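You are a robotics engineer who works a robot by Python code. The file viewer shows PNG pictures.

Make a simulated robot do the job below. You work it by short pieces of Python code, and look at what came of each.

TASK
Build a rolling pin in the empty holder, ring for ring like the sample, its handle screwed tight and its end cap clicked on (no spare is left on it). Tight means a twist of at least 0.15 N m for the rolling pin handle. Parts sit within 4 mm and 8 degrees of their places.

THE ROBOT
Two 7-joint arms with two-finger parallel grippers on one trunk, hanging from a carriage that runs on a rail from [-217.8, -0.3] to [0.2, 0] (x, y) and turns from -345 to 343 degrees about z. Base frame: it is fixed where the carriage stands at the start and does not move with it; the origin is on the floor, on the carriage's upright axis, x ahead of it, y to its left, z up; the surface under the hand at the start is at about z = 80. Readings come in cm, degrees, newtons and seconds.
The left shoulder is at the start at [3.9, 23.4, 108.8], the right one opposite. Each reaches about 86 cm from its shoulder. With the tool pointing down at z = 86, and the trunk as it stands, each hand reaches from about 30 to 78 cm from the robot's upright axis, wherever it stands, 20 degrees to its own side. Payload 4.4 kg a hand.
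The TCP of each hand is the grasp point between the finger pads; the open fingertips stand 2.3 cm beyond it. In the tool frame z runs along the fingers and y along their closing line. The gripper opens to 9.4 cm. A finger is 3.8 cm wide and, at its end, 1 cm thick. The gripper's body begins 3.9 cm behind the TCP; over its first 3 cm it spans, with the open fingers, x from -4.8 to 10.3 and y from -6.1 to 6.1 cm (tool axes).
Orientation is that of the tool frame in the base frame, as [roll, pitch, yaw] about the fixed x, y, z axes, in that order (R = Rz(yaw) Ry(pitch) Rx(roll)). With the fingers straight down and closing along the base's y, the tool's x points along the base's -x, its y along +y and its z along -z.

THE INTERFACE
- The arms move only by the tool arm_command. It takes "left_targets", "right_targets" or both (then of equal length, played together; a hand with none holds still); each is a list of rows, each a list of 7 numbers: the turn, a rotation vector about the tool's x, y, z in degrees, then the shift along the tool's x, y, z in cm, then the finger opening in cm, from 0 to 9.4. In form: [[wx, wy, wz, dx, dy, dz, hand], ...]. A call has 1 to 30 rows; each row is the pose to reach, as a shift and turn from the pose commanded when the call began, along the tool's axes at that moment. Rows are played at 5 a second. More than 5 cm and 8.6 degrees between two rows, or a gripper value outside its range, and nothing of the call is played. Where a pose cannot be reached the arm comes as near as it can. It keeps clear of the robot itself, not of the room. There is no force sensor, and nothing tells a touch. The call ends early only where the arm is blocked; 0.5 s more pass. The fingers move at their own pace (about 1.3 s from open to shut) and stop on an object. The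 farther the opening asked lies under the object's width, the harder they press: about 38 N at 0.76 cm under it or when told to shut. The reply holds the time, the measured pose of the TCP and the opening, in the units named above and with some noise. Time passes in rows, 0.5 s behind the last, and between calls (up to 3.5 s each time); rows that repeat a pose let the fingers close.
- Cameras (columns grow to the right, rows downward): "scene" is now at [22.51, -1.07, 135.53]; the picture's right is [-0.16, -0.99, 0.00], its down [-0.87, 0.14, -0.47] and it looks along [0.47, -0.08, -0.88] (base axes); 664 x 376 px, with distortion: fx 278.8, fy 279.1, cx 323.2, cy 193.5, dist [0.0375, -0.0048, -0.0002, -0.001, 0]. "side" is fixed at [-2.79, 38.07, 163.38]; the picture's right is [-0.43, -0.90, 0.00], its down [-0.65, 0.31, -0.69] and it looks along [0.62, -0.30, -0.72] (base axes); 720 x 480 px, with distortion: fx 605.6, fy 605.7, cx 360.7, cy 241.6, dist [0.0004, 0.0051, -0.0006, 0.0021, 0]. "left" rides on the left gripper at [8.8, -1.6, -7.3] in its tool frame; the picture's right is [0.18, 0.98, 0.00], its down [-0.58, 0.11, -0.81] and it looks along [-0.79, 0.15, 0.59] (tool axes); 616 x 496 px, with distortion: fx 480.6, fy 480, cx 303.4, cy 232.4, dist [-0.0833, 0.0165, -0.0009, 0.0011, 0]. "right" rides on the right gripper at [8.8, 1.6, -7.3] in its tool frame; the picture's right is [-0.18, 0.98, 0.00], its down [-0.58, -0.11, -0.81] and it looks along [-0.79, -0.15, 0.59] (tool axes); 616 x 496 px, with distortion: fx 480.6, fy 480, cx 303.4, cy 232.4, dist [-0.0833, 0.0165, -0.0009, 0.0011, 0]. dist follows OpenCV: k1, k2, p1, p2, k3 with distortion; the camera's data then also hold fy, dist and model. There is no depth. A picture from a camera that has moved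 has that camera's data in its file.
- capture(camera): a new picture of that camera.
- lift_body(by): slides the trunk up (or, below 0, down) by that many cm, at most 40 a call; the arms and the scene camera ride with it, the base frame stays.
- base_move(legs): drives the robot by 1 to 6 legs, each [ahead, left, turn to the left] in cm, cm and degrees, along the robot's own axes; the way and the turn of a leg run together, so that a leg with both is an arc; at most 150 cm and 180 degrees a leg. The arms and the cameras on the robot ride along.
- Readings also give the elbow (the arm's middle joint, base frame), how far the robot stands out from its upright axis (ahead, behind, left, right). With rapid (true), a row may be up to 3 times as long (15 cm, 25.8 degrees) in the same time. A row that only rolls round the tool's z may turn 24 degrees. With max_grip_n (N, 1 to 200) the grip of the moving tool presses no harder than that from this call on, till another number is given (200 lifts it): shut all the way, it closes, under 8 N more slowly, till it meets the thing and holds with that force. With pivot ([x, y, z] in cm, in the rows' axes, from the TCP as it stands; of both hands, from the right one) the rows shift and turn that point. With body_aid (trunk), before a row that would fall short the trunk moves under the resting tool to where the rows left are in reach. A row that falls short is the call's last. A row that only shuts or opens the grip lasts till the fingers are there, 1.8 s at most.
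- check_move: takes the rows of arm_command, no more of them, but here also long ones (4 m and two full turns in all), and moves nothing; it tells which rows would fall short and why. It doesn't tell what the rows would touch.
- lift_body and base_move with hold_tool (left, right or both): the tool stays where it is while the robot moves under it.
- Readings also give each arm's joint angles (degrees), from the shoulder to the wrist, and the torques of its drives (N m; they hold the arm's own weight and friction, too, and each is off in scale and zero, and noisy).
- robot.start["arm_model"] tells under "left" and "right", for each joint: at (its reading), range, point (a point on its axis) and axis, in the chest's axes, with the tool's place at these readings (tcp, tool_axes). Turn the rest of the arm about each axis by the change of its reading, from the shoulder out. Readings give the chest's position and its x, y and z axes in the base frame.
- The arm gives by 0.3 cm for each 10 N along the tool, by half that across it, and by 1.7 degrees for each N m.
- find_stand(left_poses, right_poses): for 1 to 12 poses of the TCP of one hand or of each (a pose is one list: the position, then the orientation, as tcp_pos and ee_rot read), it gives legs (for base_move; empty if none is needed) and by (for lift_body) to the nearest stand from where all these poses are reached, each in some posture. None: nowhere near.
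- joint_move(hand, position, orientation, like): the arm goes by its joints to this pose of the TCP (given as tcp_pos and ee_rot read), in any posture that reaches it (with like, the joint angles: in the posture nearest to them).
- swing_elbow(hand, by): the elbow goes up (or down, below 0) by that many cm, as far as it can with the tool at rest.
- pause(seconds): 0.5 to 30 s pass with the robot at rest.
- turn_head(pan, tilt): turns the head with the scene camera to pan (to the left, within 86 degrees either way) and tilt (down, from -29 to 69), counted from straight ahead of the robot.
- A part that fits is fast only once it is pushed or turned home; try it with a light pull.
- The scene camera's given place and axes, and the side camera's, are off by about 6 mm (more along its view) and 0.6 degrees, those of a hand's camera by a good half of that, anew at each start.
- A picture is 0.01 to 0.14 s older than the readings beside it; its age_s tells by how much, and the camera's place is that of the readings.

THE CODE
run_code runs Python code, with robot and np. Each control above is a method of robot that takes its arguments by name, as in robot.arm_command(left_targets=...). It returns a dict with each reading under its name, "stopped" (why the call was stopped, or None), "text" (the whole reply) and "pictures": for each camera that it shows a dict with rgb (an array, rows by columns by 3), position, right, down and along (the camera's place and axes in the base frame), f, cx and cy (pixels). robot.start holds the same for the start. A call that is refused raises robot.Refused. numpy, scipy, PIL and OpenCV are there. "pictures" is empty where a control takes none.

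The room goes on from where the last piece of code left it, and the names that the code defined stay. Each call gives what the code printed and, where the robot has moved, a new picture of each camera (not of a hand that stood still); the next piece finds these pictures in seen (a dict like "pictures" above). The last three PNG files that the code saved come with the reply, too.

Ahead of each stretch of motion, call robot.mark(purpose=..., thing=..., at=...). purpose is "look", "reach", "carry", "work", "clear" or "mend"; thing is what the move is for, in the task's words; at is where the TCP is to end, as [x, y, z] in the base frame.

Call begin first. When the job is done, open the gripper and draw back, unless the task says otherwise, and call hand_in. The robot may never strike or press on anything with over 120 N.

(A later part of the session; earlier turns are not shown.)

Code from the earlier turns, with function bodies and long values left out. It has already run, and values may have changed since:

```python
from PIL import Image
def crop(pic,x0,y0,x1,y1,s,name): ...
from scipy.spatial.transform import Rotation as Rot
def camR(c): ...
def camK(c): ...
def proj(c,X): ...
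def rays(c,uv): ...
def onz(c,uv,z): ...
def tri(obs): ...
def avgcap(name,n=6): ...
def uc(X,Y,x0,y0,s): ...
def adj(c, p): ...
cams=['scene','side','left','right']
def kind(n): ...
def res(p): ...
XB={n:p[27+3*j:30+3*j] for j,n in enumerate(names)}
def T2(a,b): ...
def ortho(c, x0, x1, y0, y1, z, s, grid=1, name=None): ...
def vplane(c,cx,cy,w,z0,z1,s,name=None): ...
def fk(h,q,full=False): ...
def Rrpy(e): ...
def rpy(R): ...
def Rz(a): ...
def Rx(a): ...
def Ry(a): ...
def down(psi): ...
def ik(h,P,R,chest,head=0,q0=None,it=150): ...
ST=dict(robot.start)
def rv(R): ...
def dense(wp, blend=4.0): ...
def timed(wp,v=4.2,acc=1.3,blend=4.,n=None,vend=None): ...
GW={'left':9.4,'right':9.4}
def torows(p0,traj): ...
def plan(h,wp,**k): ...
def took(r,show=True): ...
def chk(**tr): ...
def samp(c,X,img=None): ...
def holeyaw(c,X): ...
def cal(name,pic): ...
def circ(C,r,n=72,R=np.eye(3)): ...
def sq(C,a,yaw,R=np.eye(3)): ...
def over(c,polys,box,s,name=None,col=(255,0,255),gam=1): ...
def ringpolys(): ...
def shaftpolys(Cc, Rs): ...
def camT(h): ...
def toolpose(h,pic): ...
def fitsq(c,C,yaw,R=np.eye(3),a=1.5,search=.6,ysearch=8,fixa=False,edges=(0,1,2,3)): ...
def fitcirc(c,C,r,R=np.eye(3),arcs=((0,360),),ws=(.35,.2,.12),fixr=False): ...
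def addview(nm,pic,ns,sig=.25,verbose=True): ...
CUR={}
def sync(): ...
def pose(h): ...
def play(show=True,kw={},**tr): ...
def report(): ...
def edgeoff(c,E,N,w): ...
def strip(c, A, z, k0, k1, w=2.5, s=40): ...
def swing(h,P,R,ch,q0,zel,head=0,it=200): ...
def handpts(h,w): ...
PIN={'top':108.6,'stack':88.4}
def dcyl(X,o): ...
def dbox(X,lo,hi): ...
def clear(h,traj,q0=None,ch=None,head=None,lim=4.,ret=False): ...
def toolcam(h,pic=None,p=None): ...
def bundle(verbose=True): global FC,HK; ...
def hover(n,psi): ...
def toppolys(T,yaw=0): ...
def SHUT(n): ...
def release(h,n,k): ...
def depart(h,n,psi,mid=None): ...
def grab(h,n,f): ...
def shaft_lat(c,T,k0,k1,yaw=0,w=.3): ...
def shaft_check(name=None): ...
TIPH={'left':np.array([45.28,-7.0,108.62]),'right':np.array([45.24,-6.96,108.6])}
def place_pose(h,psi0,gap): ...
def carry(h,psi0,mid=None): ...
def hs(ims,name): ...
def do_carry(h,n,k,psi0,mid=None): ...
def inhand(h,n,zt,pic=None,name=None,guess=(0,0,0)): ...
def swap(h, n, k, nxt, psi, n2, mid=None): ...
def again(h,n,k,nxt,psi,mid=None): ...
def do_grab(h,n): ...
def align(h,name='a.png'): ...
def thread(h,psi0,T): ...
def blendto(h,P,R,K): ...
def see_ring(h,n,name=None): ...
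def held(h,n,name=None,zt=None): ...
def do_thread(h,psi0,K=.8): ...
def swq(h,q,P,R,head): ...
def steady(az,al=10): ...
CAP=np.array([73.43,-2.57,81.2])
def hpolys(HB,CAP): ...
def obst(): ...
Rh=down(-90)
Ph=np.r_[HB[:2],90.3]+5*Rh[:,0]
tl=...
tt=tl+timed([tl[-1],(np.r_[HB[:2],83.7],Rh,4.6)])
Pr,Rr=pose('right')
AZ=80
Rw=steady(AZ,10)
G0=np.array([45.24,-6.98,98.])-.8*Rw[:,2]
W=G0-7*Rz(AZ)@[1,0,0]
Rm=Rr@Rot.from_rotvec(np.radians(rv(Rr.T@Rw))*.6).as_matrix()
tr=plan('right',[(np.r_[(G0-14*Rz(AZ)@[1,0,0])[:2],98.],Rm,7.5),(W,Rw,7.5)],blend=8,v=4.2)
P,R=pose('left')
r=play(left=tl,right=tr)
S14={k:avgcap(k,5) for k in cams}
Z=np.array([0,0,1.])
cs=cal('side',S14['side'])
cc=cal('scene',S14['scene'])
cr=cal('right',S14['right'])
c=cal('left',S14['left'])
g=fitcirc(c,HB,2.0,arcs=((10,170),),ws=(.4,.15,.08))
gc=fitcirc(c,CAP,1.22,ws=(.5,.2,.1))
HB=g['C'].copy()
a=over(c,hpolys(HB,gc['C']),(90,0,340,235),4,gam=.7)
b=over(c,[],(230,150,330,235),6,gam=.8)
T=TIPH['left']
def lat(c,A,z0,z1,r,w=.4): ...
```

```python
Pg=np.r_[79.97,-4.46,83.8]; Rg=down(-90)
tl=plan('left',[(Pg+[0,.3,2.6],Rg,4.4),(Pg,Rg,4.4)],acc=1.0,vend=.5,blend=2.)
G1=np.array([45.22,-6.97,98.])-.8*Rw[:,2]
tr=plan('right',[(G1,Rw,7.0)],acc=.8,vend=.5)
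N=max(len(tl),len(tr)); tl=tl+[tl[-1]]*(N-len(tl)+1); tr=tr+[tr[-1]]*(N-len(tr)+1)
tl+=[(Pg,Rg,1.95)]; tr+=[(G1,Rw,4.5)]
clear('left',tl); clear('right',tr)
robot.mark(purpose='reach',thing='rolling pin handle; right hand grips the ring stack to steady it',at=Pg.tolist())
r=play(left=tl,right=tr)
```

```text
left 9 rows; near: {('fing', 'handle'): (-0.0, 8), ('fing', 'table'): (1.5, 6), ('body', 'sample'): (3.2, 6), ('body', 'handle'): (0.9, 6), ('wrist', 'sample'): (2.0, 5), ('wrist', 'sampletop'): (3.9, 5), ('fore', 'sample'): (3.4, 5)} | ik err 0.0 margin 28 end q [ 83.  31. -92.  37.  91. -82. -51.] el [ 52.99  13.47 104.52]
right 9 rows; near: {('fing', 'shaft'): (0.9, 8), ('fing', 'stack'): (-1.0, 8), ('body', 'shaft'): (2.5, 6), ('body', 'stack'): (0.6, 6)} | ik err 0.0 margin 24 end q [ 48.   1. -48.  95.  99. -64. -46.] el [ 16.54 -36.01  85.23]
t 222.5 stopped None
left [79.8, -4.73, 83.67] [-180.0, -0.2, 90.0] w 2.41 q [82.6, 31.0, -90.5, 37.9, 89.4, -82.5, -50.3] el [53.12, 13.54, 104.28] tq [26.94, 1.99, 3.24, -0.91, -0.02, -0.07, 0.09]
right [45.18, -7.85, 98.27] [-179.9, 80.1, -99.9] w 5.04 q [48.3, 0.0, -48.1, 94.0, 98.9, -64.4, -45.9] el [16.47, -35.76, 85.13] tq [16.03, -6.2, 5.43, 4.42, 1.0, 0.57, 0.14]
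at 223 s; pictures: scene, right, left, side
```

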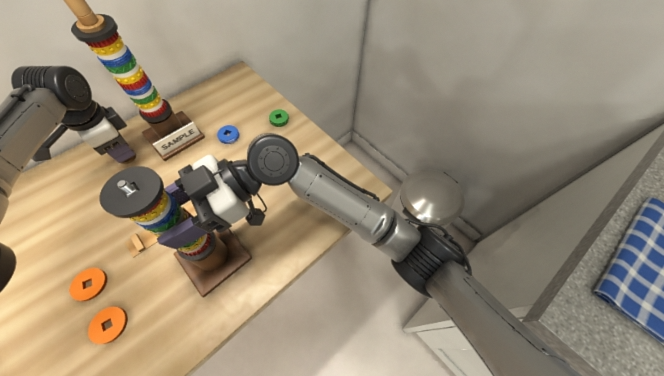

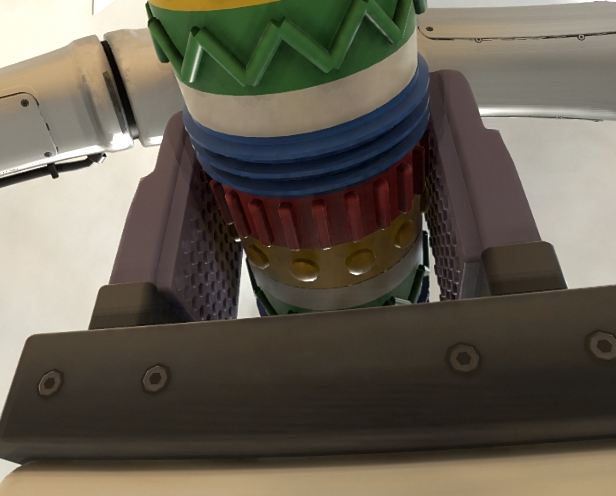

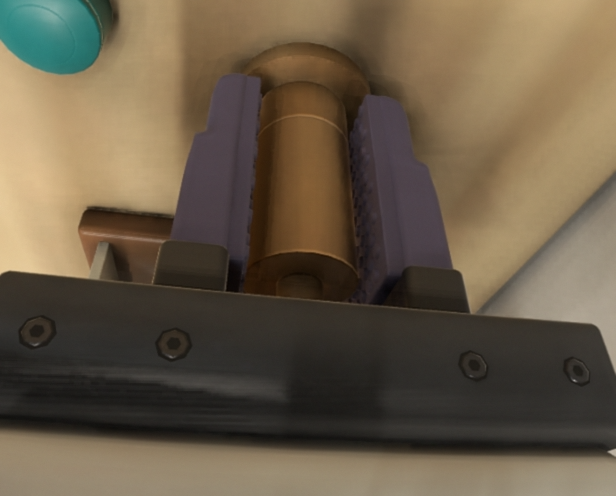

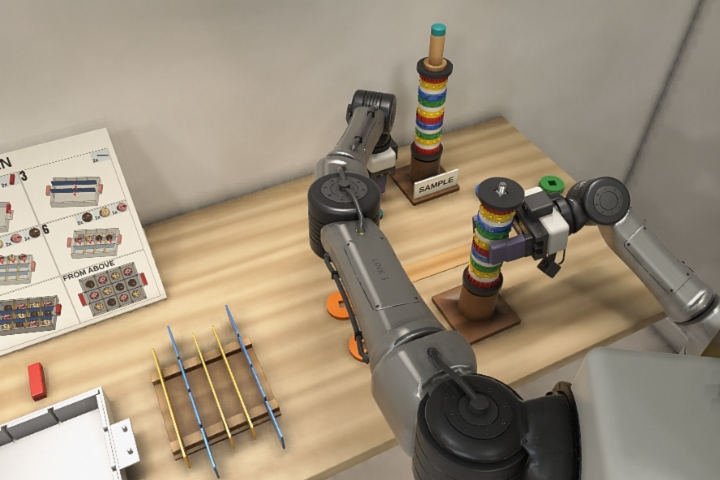

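```python
report()
S15={k:avgcap(k,5) for k in cams}
P,R=toolpose('left',S15['left']); tc=toolcam('left',S15['left'])
zf=P[2]-80.6
for dz in (-.1,0,.1):
    g=fitcirc(tc,[.1,0,zf+dz],2.0,arcs=((-45,40),),ws=(.3,.12,.08)); g2=fitcirc(tc,[.1,0,zf+dz-5.4],1.24,arcs=((-80,70),),ws=(.3,.12,.08))
    g3=fitcirc(tc,[.1,0,zf+dz],2.0,arcs=((-45,40),),ws=(.3,.12,.08),fixr=True); g4=fitcirc(tc,[.1,0,zf+dz-5.4],1.24,arcs=((-80,70),),ws=(.3,.12,.08),fixr=True)
    print(round(zf+dz,2),g['C'],round(g['r'],3),g2['C'],round(g2['r'],3),'| fixed',g3['C'],g4['C'])
pol=[circ(g3['C'],2.0),circ(g4['C'],1.24),circ(g3['C']+[0,0,.6],2.0),circ(g3['C'],1.2),circ(g4['C'],.45)]
over(tc,pol,(220,20,400,310),4,'a.png',gam=.6)
ims=[]
for nm,box,s in [('scene',(90,155,180,230),7),('side',(470,165,535,225),9)]:
    for S in (S14,S15):
        c=cal(nm,S[nm]); g=fitcirc(c,np.r_[T[:2],107.2],3.2,ws=(.4,.2,.12)); gs=fitcirc(c,T,.4,ws=(.2,.15,.12),fixr=True); print(nm,g['C'],round(g['r'],2),round(g['rms'],3),'stub',gs['C'])
    ims.append(over(c,[circ(g['C'],g['r']),circ(gs['C'],.4)],box,s,gam=.7))
hs(ims,'b.png')
```

```text
left at [79.9  -4.59 83.82] [179.99  -0.22  89.95] off [-0.07 -0.13  0.02] [ 0.22 -0.01 -0.05]
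right at [45.29 -7.83 98.07] [ 179.73   79.96 -100.31] off [ 0.2  -0.09 -0.07] [-0.03  0.05 -0.04]
3.12 [-0.06  0.08  3.12] 2.247 [ 0.18 -0.01 -2.28] 1.284 | fixed [0.19 0.03 3.12] [ 0.23 -0.01 -2.28]
3.22 [-0.25  0.16  3.22] 2.385 [ 0.01  0.02 -2.18] 1.309 | fixed [0.13 0.03 3.22] [ 0.09  0.02 -2.18]
3.32 [-0.54  0.07  3.32] 2.771 [-0.16  0.05 -2.08] 1.33 | fixed [ 0.4  -0.03  3.32] [-0.06  0.06 -2.08]
scene [ 45.09  -7.12 107.2 ] 3.19 0.072 stub [ 45.24  -7.03 108.62]
scene [ 45.37  -7.16 107.2 ] 3.2 0.068 stub [ 45.45  -7.07 108.62]
side [ 45.16  -6.95 107.2 ] 3.2 0.075 stub [ 45.29  -7.02 108.62]
side [ 45.45  -7.04 107.2 ] 3.19 0.066 stub [ 45.42  -6.99 108.62]
at 223 s; pictures: a.png, b.png
```

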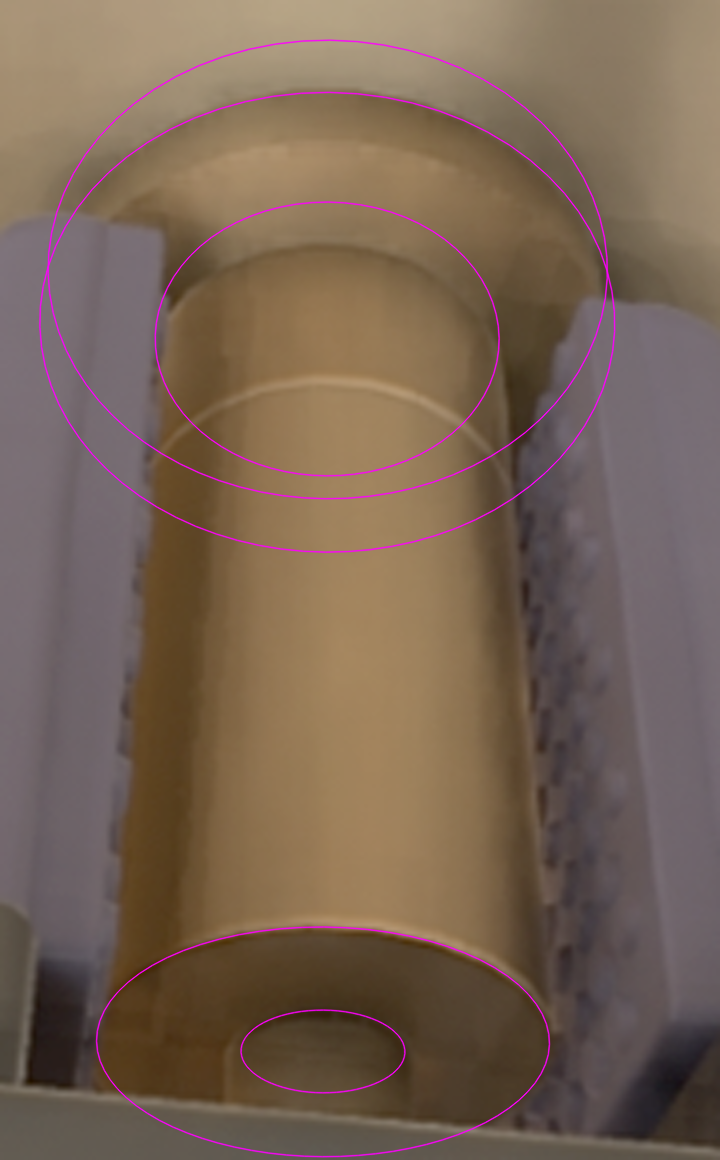

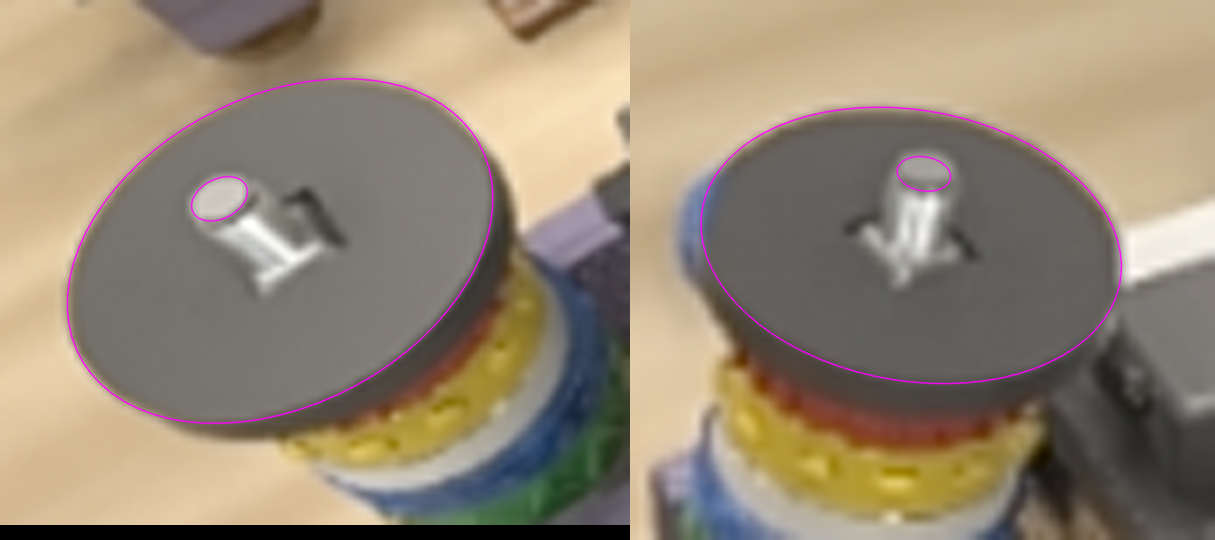

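```python
blendto('left',*toolpose('left',S15['left']),.5)
HT=np.array([.11,.02,3.82])   # centre of the handle's foot in the tool frame
STUB=np.array([45.44,-7.02,108.62]); PIN['handle']=0
P,R=pose('left'); w=GW['left']; Rt=down(58); Pt=STUB+[0,0,.6]-Rt@HT
tl=plan('left',[(P+[0,.5,4],R,w),(np.array([70,2,99.]),down(-50),w),(np.array([55,-1.5,115.]),down(20),w),(Pt+[0,0,1.8],down(54),w),(Pt,Rt,w)],blend=[3,9,7,1.8],v=4.4,acc=1.4,vend=.7)
clear('left',tl); r=chk(left=tl); assert 'every row' in r['text']
print(min(dcyl((p+r_@HT)[None],obst()['stack'])[0] for p,r_,_ in tl[:-3]))
robot.mark(purpose='carry',thing='rolling pin handle onto the threaded stub',at=(Pt-[0,0,1.5]).tolist())
r=play(left=tl); print(r['text'])
```

```text
left 24 rows; near: {('fing', 'shaft'): (2.1, 23), ('fing', 'stack'): (3.5, 23), ('fing', 'table'): (2.6, 0), ('body', 'sample'): (3.3, 0), ('wrist', 'sample'): (2.0, 0), ('wrist', 'sampletop'): (3.9, 0), ('fore', 'sample'): (3.4, 0)} | ik err 0.0 margin 6 end q [ 117.   45.  -88.  114.  116. -101.  162.] el [ 50.49  24.47 121.62]
every row is in reach
3.831688668445807
t 227.7 stopped None
left [45.36, -6.81, 113.1] [180.0, -0.3, -122.3] w 2.39 q [122.8, 45.5, -95.3, 114.1, 118.5, -97.0, 159.7] el [49.26, 25.18, 123.86] tq [16.66, -2.12, 5.49, -4.01, 0.18, -0.16, 0.04]
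right [45.16, -7.85, 98.27] [-179.7, 80.0, -99.7] w 5.04 q [48.5, 0.1, -48.3, 94.0, 99.0, -64.2, -45.9] el [16.71, -36.0, 85.35] tq [16.49, -5.71, 5.8, 4.31, 1.1, 0.67, 0.12]
time: 227.7
left_tcp_pos: [45.36, -6.81, 113.1]
left_ee_rot: [180.0, -0.3, -122.3]
left_width: 2.39
left_joint angles: [122.8, 45.5, -95.3, 114.1, 118.5, -97.0, 159.7]
left_joint torques: [16.66, -2.12, 5.49, -4.01, 0.18, -0.16, 0.04]
left_elbow: [49.26, 25.18, 123.86]
right_tcp_pos: [45.16, -7.85, 98.27]
right_ee_rot: [-179.7, 80.0, -99.7]
right_width: 5.04
right_joint angles: [48.5, 0.1, -48.3, 94.0, 99.0, -64.2, -45.9]
right_joint torques: [16.49, -5.71, 5.8, 4.31, 1.1, 0.67, 0.12]
right_elbow: [16.71, -36.0, 85.35]
left joints allow a turn about the tool's z of: [340.0, -30.0]
trunk travel left (down, up): [-22.2, 54.8]
robot x, y, heading: [-0.26, -0.05, -32.4]
stands out: [55.0, 9.4, 54.8, 30.5]
chest position: [-0.05, -0.01, 108.55]
chest axes: [[0.8421, -0.5394, -0.0001], [0.5394, 0.8421, -0.0001], [0.0001, 0.0, 1.0]]
head pan, tilt: [-9.2, 61.8]
at 228 s; pictures: scene, left, side
```

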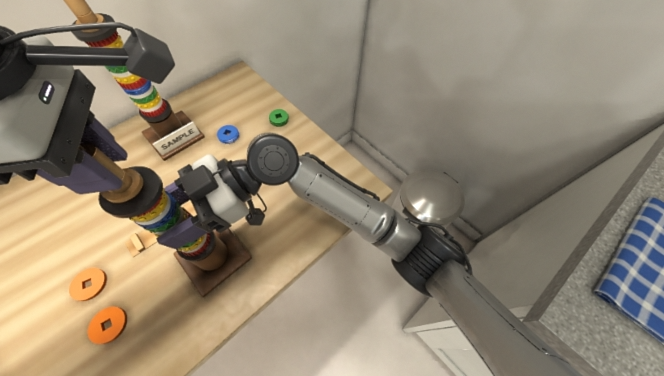

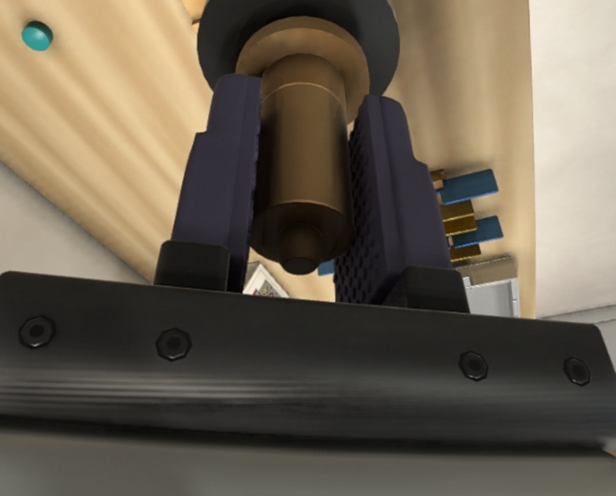

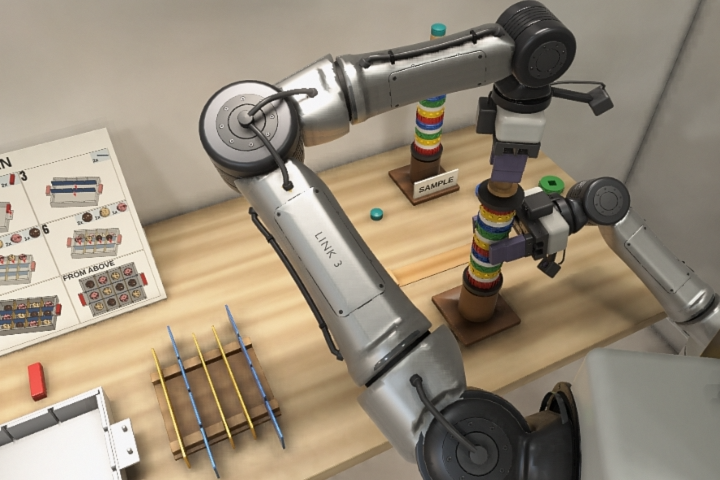

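```python
report()
S16={k:avgcap(k,5) for k in cams}
P,R=toolpose('left',S16['left']); tc=toolcam('left',S16['left'])
def hfit(tc,z0):
    g2=fitcirc(tc,[.1,0,z0-6.0],1.245,arcs=((-80,70),(110,150),(210,250)),ws=(.3,.12,.08))
    g=fitcirc(tc,[.1,0,z0-.6],2.0,arcs=((-70,60),),ws=(.15,.1,.08),fixr=True)
    return g,g2
for z0 in (4.7,4.85,5.0,5.15):
    g,g2=hfit(tc,z0); print(z0,g['C'],round(g['rms'],3),g2['C'],round(g2['r'],3),round(g2['rms'],3))
g,g2=hfit(tc,4.95)
a=over(tc,[circ(g['C'],2.0),circ(g['C']+[0,0,.6],2.0),circ(g2['C'],g2['r']),circ(R.T@(np.array([45.41,-7.09,107.2])-P),3.2)],(180,0,420,290),4,gam=.6)
Image.fromarray(a).save('a.png')
F=P+R@g['C']; print('flange top',F)
pol=[circ(F,2.0),circ(F-[0,0,.6],2.0),circ([45.41,-7.09,107.2],3.2)]
hs([over(cal('scene',S16['scene']),pol,(80,140,180,230),8,gam=.7),over(cal('side',S16['side']),pol,(470,160,535,225),10,gam=.7)],'b.png')
```

```text
left at [ 45.45  -6.68 112.99] [-179.92   -0.37 -122.13] off [-0.07  0.26 -0.05] [-0.35  0.13 -0.13]
right at [45.27 -7.83 98.07] [-179.99   79.93 -100.02] off [ 0.18 -0.08 -0.07] [-0.07  0.01 -0.03]
4.7 [0.06 0.02 4.1 ] 0.035 [ 0.16  0.05 -1.3 ] 1.3 0.041
4.85 [ 0.26 -0.    4.25] 0.028 [ 0.37  0.01 -1.15] 1.232 0.028
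5.0 [0.17 0.02 4.4 ] 0.023 [ 0.17  0.04 -1.  ] 1.257 0.027
5.15 [0.09 0.03 4.55] 0.025 [-0.03  0.05 -0.85] 1.275 0.029
flange top [ 45.32  -6.87 108.64]
at 228 s; pictures: a.png, b.png
```

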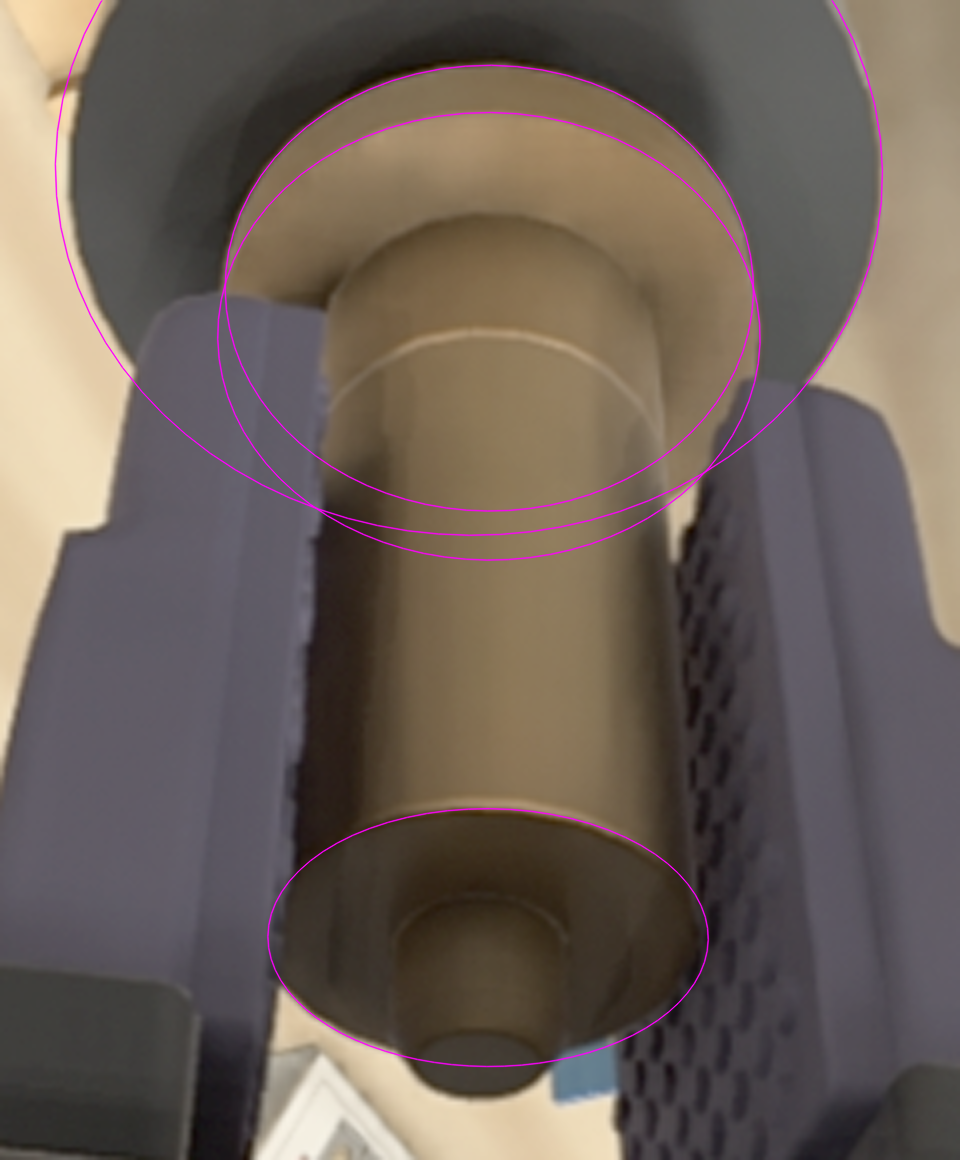

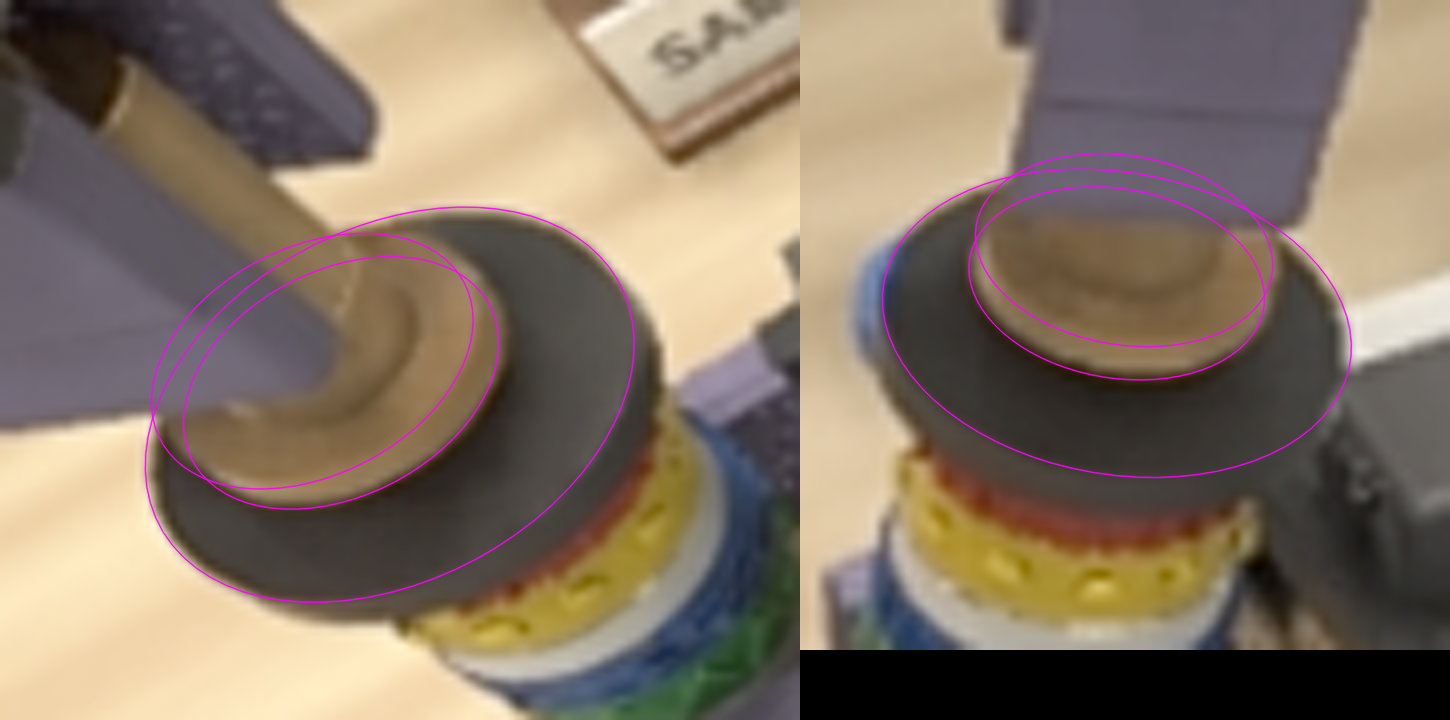

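```python
S17={k:avgcap(k,3) for k in ['left','scene','side','right']}
Image.fromarray(S17['left']['rgb']).save('l.png')
a=over(cal('scene',S17['scene']),[],(70,120,200,240),5); b=over(cal('side',S17['side']),[],(450,130,560,250),5)
hs([a,b],'ss.png')
Image.fromarray(S17['right']['rgb']).save('r.png')
```

```text
at 228 s; pictures: l.png, ss.png, r.png
```

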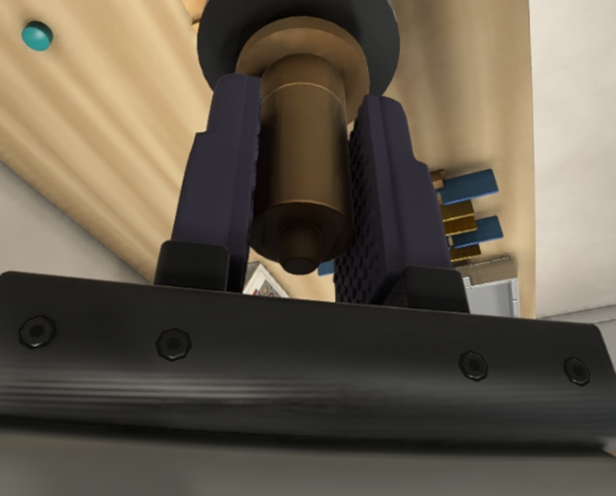

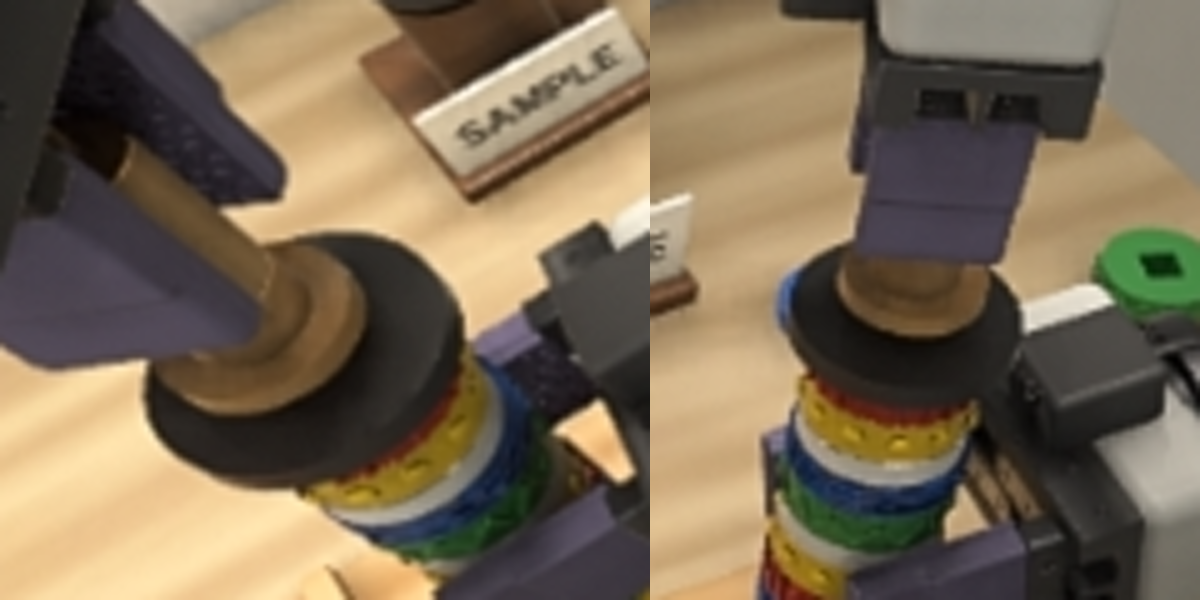

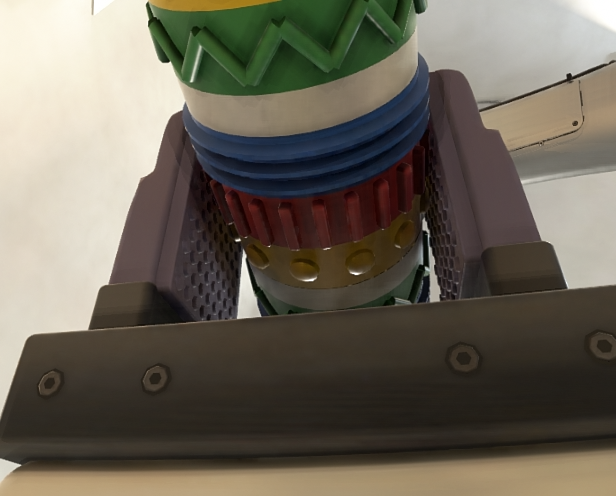

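```python
def hstate(n=3,z0=5.0,name=None):
    p=avgcap('left',n); tc=toolcam('left',p); g,g2=hfit(tc,z0)
    P,R=toolpose('left',p); tq=np.mean([l['left_joint torques'] for l in p['all']],0); tr=np.mean([l['right_joint torques'] for l in p['all']],0)
    print('flange',g['C'],'top',g2['C'],round(g2['r'],3),'| tool',P,rpy(R),'| tqL',tq,'tqR',tr,'w',p['all'][-1]['left_width'])
    if name: over(tc,[circ(g['C'],g['r']),circ(g2['C'],g2['r'])],(180,0,430,300),3,name,gam=.7)
    return p,g,g2
_=hstate(6,name='h0.png')
robot.mark(purpose='work',thing='rolling pin handle',at=[45.5,-6.95,112.6])
P,R=CUR['left']
tr=[(P,R,1.5),(P+[0,0,-.15],R,1.5),(P+[0,0,-.3],R,1.5),(P+[0,0,-.45],R,1.5)]
r=play(left=tr)
_=hstate(6,name='h1.png')
```

```text
Traceback (most recent call last):
  File "code98", line 7, in <module>
    _=hstate(6,name='h0.png')
  File "code98", line 3, in hstate
    P,R=toolpose('left',p); tq=np.mean([l['left_joint torques'] for l in p['all']],0); tr=np.mean([l['right_joint torques'] for l in p['all']],0)
                                        ~^^^^^^^^^^^^^^^^^^^^^^
KeyError: 'left_joint torques'
at 228 s; pictures: none, as the robot has not moved
```

```python
c_=robot.capture(camera='left'); print([k for k in c_.keys()], c_['text'][:600])
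def hstate(n=3,z0=5.0,name=None):
    p=avgcap('left',n); tc=toolcam('left',p); g,g2=hfit(tc,z0)
    P,R=toolpose('left',p)
    print('flange',g['C'],'top',g2['C'],round(g2['r'],3),'| tool',P,rpy(R))
    if name: over(tc,[circ(g['C'],g['r']),circ(g2['C'],g2['r'])],(180,0,430,300),3,name,gam=.7)
    return p,g,g2
H0=hstate(6,name='h0.png')
```

```text
['stopped', 'text', 'taken', 'pictures'] taken
flange [0.17 0.02 4.4 ] top [ 0.17  0.04 -1.  ] 1.257 | tool [ 45.45  -6.68 112.99] [-179.92   -0.37 -122.13]
at 228 s; pictures: h0.png
```

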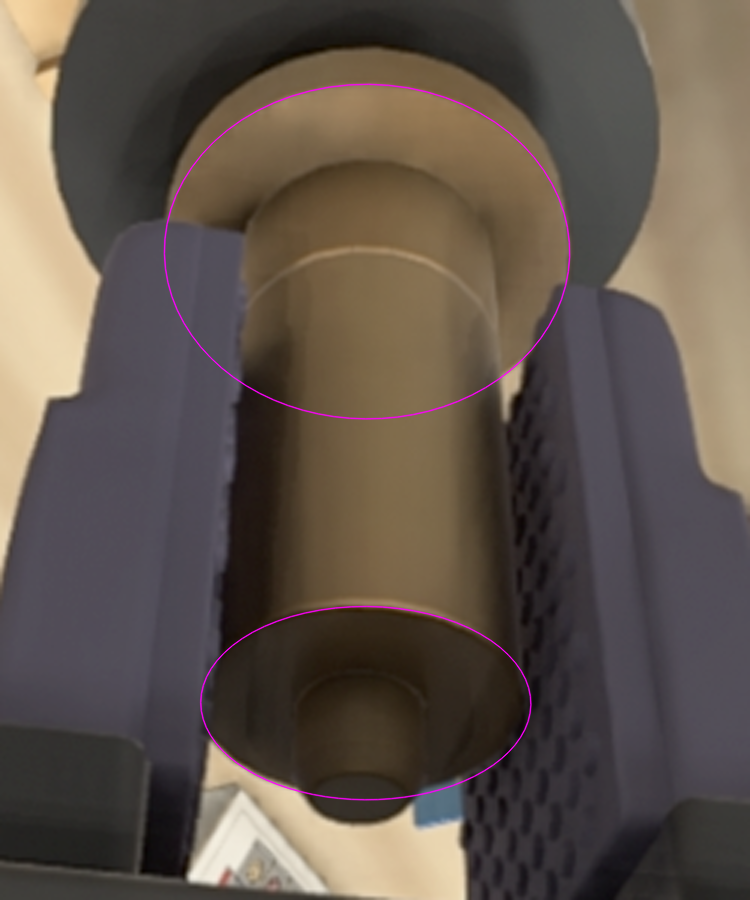

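```python
robot.mark(purpose='work',thing='rolling pin handle',at=[45.5,-6.95,112.6])
P,R=CUR['left']
tr=[(P,R,1.5),(P+[0,0,-.15],R,1.5),(P+[0,0,-.3],R,1.5),(P+[0,0,-.45],R,1.5)]
r=play(left=tr)
H1=hstate(6,name='h1.png')
```

```text
t 228.7 stopped None
left [45.42, -6.87, 112.94] [-179.9, -0.2, -122.3] w 2.37 q [122.6, 45.5, -95.4, 114.4, 118.1, -96.8, 159.9] el [49.26, 25.18, 123.86] tq [14.34, -2.78, 4.06, -4.23, 0.28, -0.01, 0.07]
right [45.15, -7.85, 98.27] [-179.7, 80.0, -99.7] w 5.04 q [48.5, 0.2, -48.3, 94.0, 99.1, -64.2, -45.9] el [16.71, -36.0, 85.35] tq [16.35, -5.61, 5.93, 4.1, 0.79, 0.81, 0.25]
flange [0.17 0.01 4.4 ] top [ 0.17  0.04 -1.  ] 1.26 | tool [ 45.48  -6.8  112.83] [-179.88   -0.24 -122.25]
at 229 s; pictures: scene, side, h1.png
```

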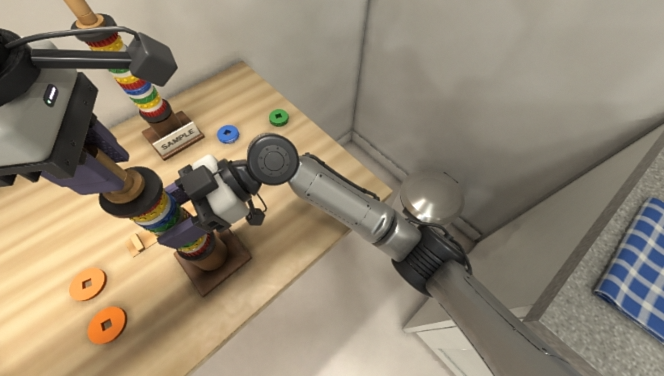

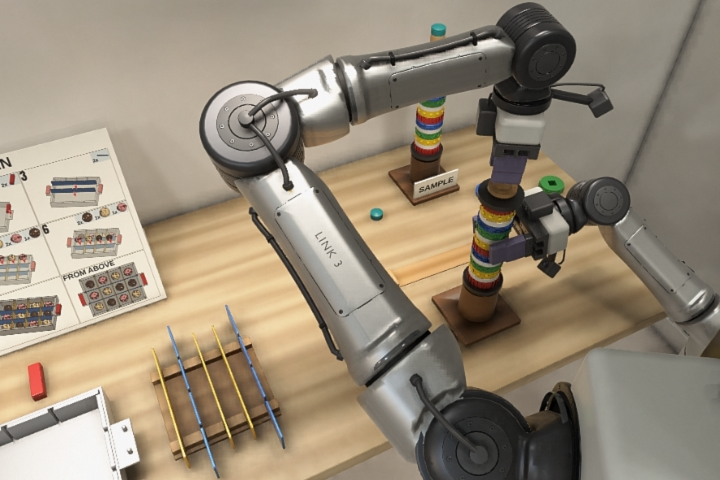

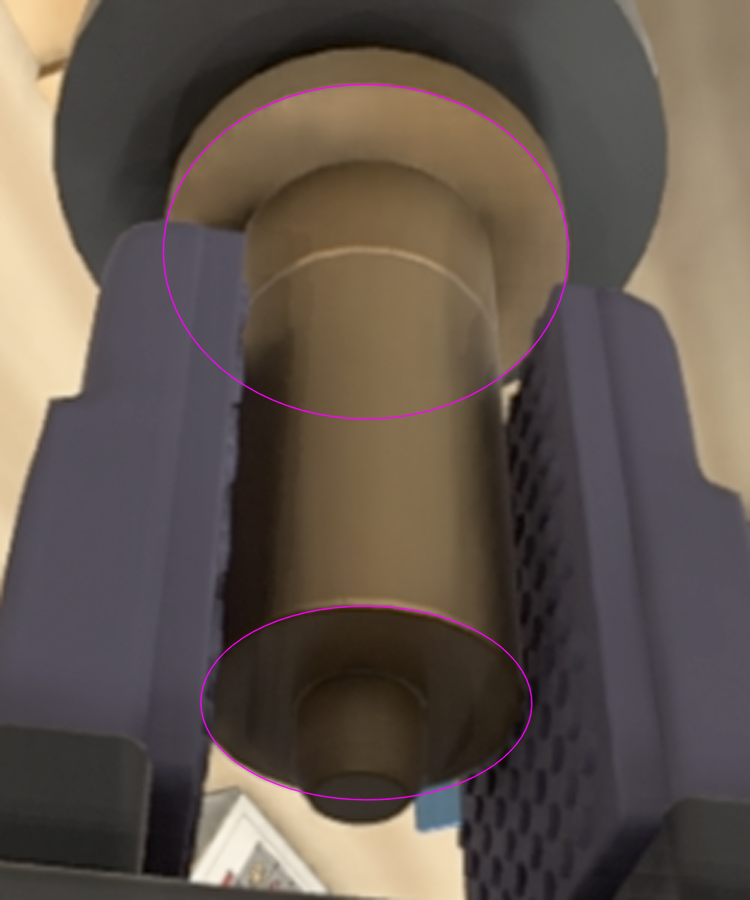

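```python
AXT=np.array([.15,.02,0])
def screwrows(ang,dz,step=15.,w=None,ease=True):
    P0,R0=CUR['left']; A=P0+R0@AXT; w=GW['left'] if w is None else w
    n=int(np.ceil(abs(ang)/step))+(2 if ease else 0)
    d=np.ones(n)
    if ease: d[0]=d[-1]=.35; d[1]=d[-2]=.75
    s=np.cumsum(d)/d.sum(); out=[]
    for u in s:
        R=R0@Rz(ang*u); out.append((A+[0,0,dz*u]-R@AXT,R,w))
    return out
tr=screwrows(150,-.1); print(len(tr)); _=chk(left=tr)
robot.mark(purpose='work',thing='rolling pin handle',at=[round(float(v),1) for v in tr[-1][0]])
r=play(left=tr)
H2=hstate(6,name='h2.png'); print(CUR['left'][0])
```

```text
12
every row is in reach
t 231.5 stopped None
left [45.19, -7.03, 112.82] [-179.8, 0.1, 88.0] w 2.37 q [113.2, 45.1, -83.6, 114.1, 115.1, -103.3, 13.7] el [51.16, 23.7, 120.0] tq [14.8, -1.83, 3.47, -2.38, 0.08, 0.09, 0.06]
right [45.16, -7.87, 98.27] [-179.8, 80.1, -99.7] w 5.04 q [48.5, 0.2, -48.3, 94.1, 99.1, -64.2, -45.8] el [16.71, -36.0, 85.35] tq [16.66, -6.67, 6.17, 3.67, 0.75, 0.83, 0.24]
flange [0.16 0.01 4.4 ] top [ 0.18  0.02 -1.  ] 1.25 | tool [ 45.52  -7.08 112.82] [-179.83   -0.02   88.02]
[ 45.39  -7.2  112.49]
at 232 s; pictures: scene, left, side, h2.png
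```

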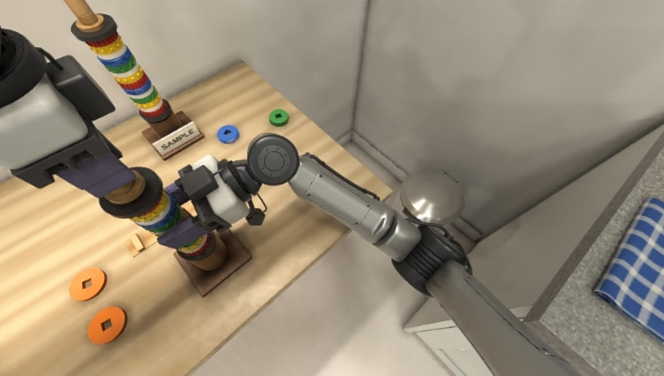

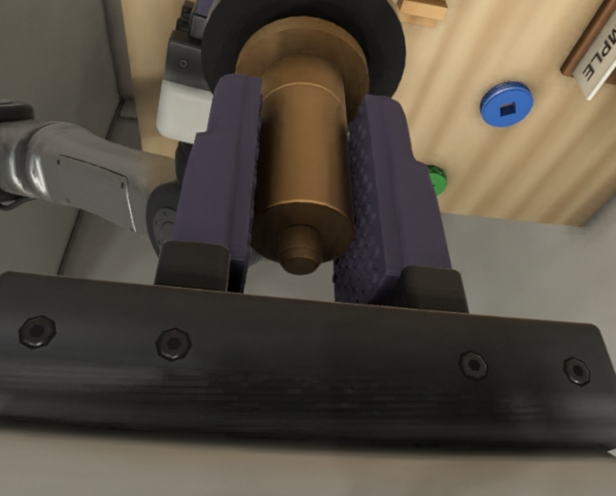

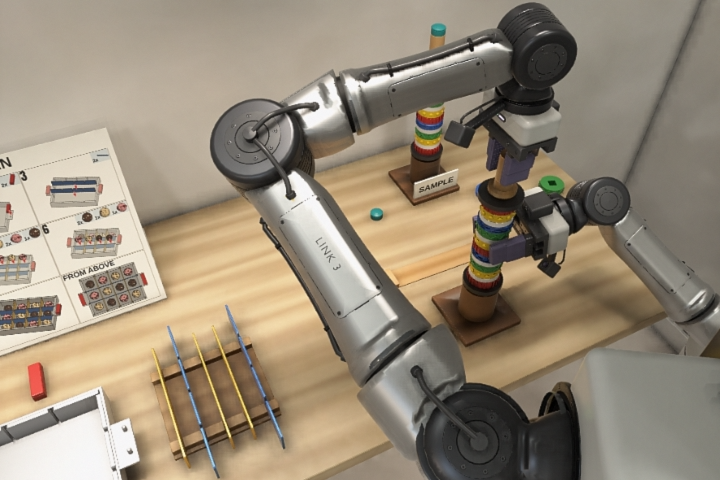

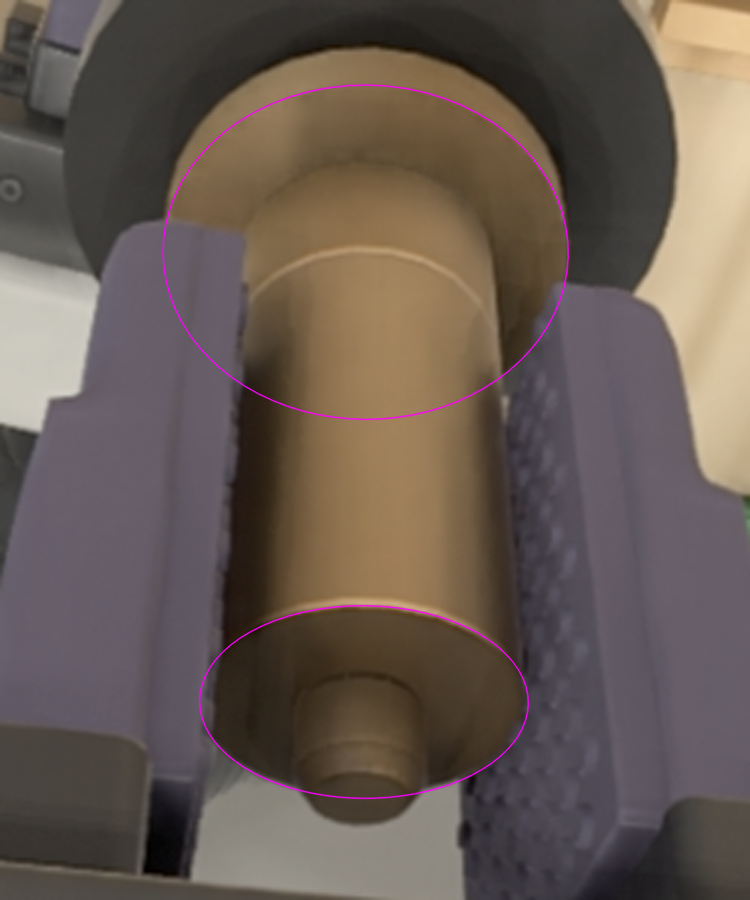

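```python
S18={k:avgcap(k,6) for k in ['scene','side']}
a=over(cal('scene',S17['scene']),[],(90,155,175,225),7); b=over(cal('scene',S18['scene']),[],(90,155,175,225),7)
hs([a,b],'sc.png')
a=over(cal('side',S17['side']),[],(470,160,535,220),9); b=over(cal('side',S18['side']),[],(470,160,535,220),9)
hs([a,b],'sd.png')
for nm,H in [('H0',H0),('H1',H1),('H2',H2)]:
    tc=toolcam('left',H[0])
    for z in (5.4,5.6,5.8,6.0):
        g=fitcirc(tc,[.15,0,z],3.2,arcs=((55,110),(250,305)),ws=(.3,.15,.1))
        print(nm,z,g['C'],round(g['r'],3),round(g['rms'],3))
```

```text
H0 5.4 [ 0.6  -0.18  5.4 ] 3.054 0.021
H0 5.6 [ 0.46 -0.16  5.6 ] 3.102 0.022
H0 5.8 [ 0.33 -0.14  5.8 ] 3.149 0.023
H0 6.0 [ 0.2  -0.12  6.  ] 3.197 0.022
H1 5.4 [ 0.42 -0.1   5.4 ] 3.115 0.023
H1 5.6 [ 0.29 -0.08  5.6 ] 3.163 0.023
H1 5.8 [ 0.16 -0.06  5.8 ] 3.212 0.024
H1 6.0 [ 0.02 -0.04  6.  ] 3.261 0.024
H2 5.4 [0.29 0.02 5.4 ] 3.131 0.009
H2 5.6 [0.16 0.05 5.6 ] 3.18 0.009
H2 5.8 [0.02 0.07 5.8 ] 3.228 0.009
H2 6.0 [-0.11  0.1   6.  ] 3.277 0.009
at 232 s; pictures: sc.png, sd.png
```

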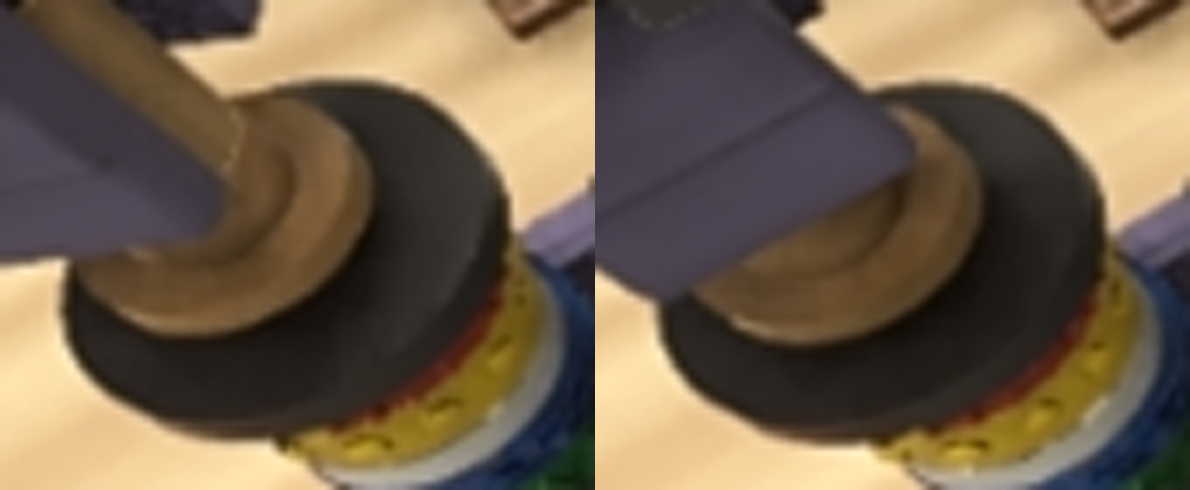

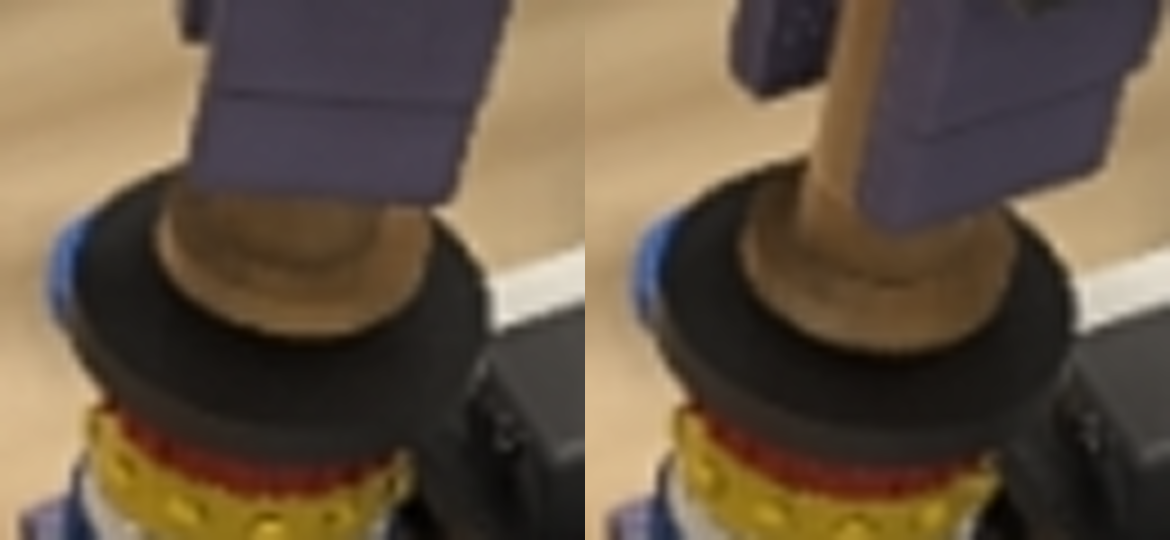

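```python
def ringz(H):
    tc=toolcam('left',H[0]); o=[]
    for z in (5.0,5.6):
        g=fitcirc(tc,[.15,0,z],3.2,arcs=((55,110),(250,305)),ws=(.4,.15,.1)); o.append(np.r_[g['C'],g['r'],g['rms']])
    a,b=o; u=(3.2-a[3])/(b[3]-a[3]); u2=(.16-a[0])/(b[0]-a[0]); print('ring by r',(a+u*(b-a))[:3],'by x',(a+u2*(b-a))[:4],'rms',a[4].round(3),b[4].round(3))
for H in (H0,H1,H2): ringz(H)
P,R=CUR['left']
robot.mark(purpose='work',thing='rolling pin handle',at=[45.4,-7.2,112.1])
r=play(left=[(P+[0,0,-.17],R,1.5),(P+[0,0,-.35],R,1.5)])
H3=hstate(6); ringz(H3)
```

```text
ring by r [ 0.19 -0.12  6.01] by x [ 0.16 -0.11  6.06  3.21] rms 0.02 0.022
ring by r [ 0.19 -0.06  5.75] by x [ 0.16 -0.06  5.79  3.21] rms 0.022 0.023
ring by r [0.1  0.06 5.68] by x [0.16 0.05 5.6  3.18] rms 0.017 0.009
t 232.2 stopped None
left [45.31, -7.0, 112.84] [-179.9, 0.1, 88.0] w 2.37 q [113.2, 45.0, -83.6, 114.2, 115.0, -103.3, 13.8] el [50.78, 23.71, 120.19] tq [10.67, -2.74, 1.88, -1.88, 0.21, 0.37, 0.1]
right [45.14, -7.87, 98.27] [-179.1, 80.1, -99.2] w 5.04 q [48.5, 0.2, -48.3, 94.1, 99.1, -64.2, -45.9] el [16.39, -36.22, 85.67] tq [16.71, -6.3, 6.16, 3.54, 0.79, 0.96, 0.2]
flange [0.17 0.   4.4 ] top [ 0.18  0.02 -1.  ] 1.248 | tool [ 45.41  -6.98 112.8 ] [-179.92    0.02   88.16]
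ring by r [0.11 0.06 5.68] by x [0.16 0.05 5.61 3.18] rms 0.014 0.015
at 232 s; pictures: scene, side
```

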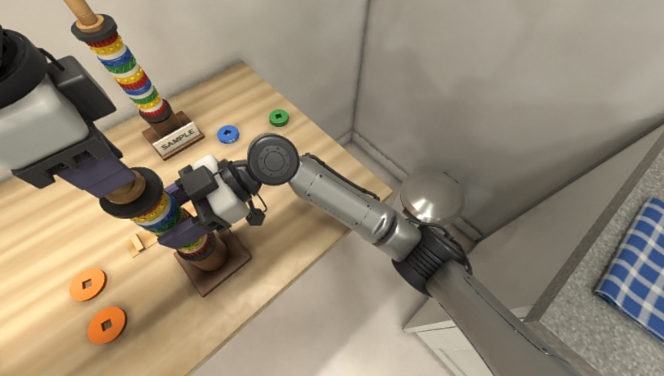

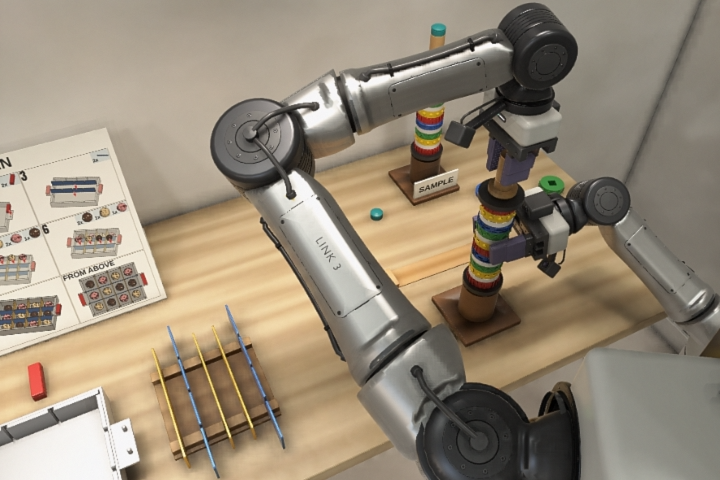

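```python
tr=screwrows(110,+.1); print(len(tr))
robot.mark(purpose='work',thing='rolling pin handle',at=[round(float(v),1) for v in tr[-1][0]])
r=play(left=tr)
H4=hstate(6); ringz(H4); print(CUR['left'][0], ST["left joints allow a turn about the tool's z of"])
```

```text
10
t 234.6 stopped None
left [45.13, -6.84, 112.65] [179.8, -0.2, -21.8] w 2.37 q [112.1, 45.3, -81.7, 114.6, 114.8, -104.4, -95.4] el [51.14, 24.09, 119.74] tq [12.26, -1.01, 2.64, -1.12, 0.32, -0.2, 0.06]
right [45.14, -7.84, 98.28] [-179.1, 80.1, -99.2] w 5.04 q [48.7, 0.1, -48.3, 94.2, 99.0, -64.2, -45.6] el [16.85, -35.77, 85.44] tq [16.77, -6.39, 6.68, 3.44, 0.6, 1.04, 0.22]
flange [0.17 0.   4.4 ] top [ 0.17  0.03 -1.  ] 1.258 | tool [ 45.16  -6.75 112.8 ] [179.83  -0.21 -21.81]
ring by r [0.26 0.03 5.63] by x [0.16 0.05 5.78 3.24] rms 0.014 0.016
[ 45.29  -6.98 112.24] [80.0, -290.0]
at 235 s; pictures: scene, left, side
```

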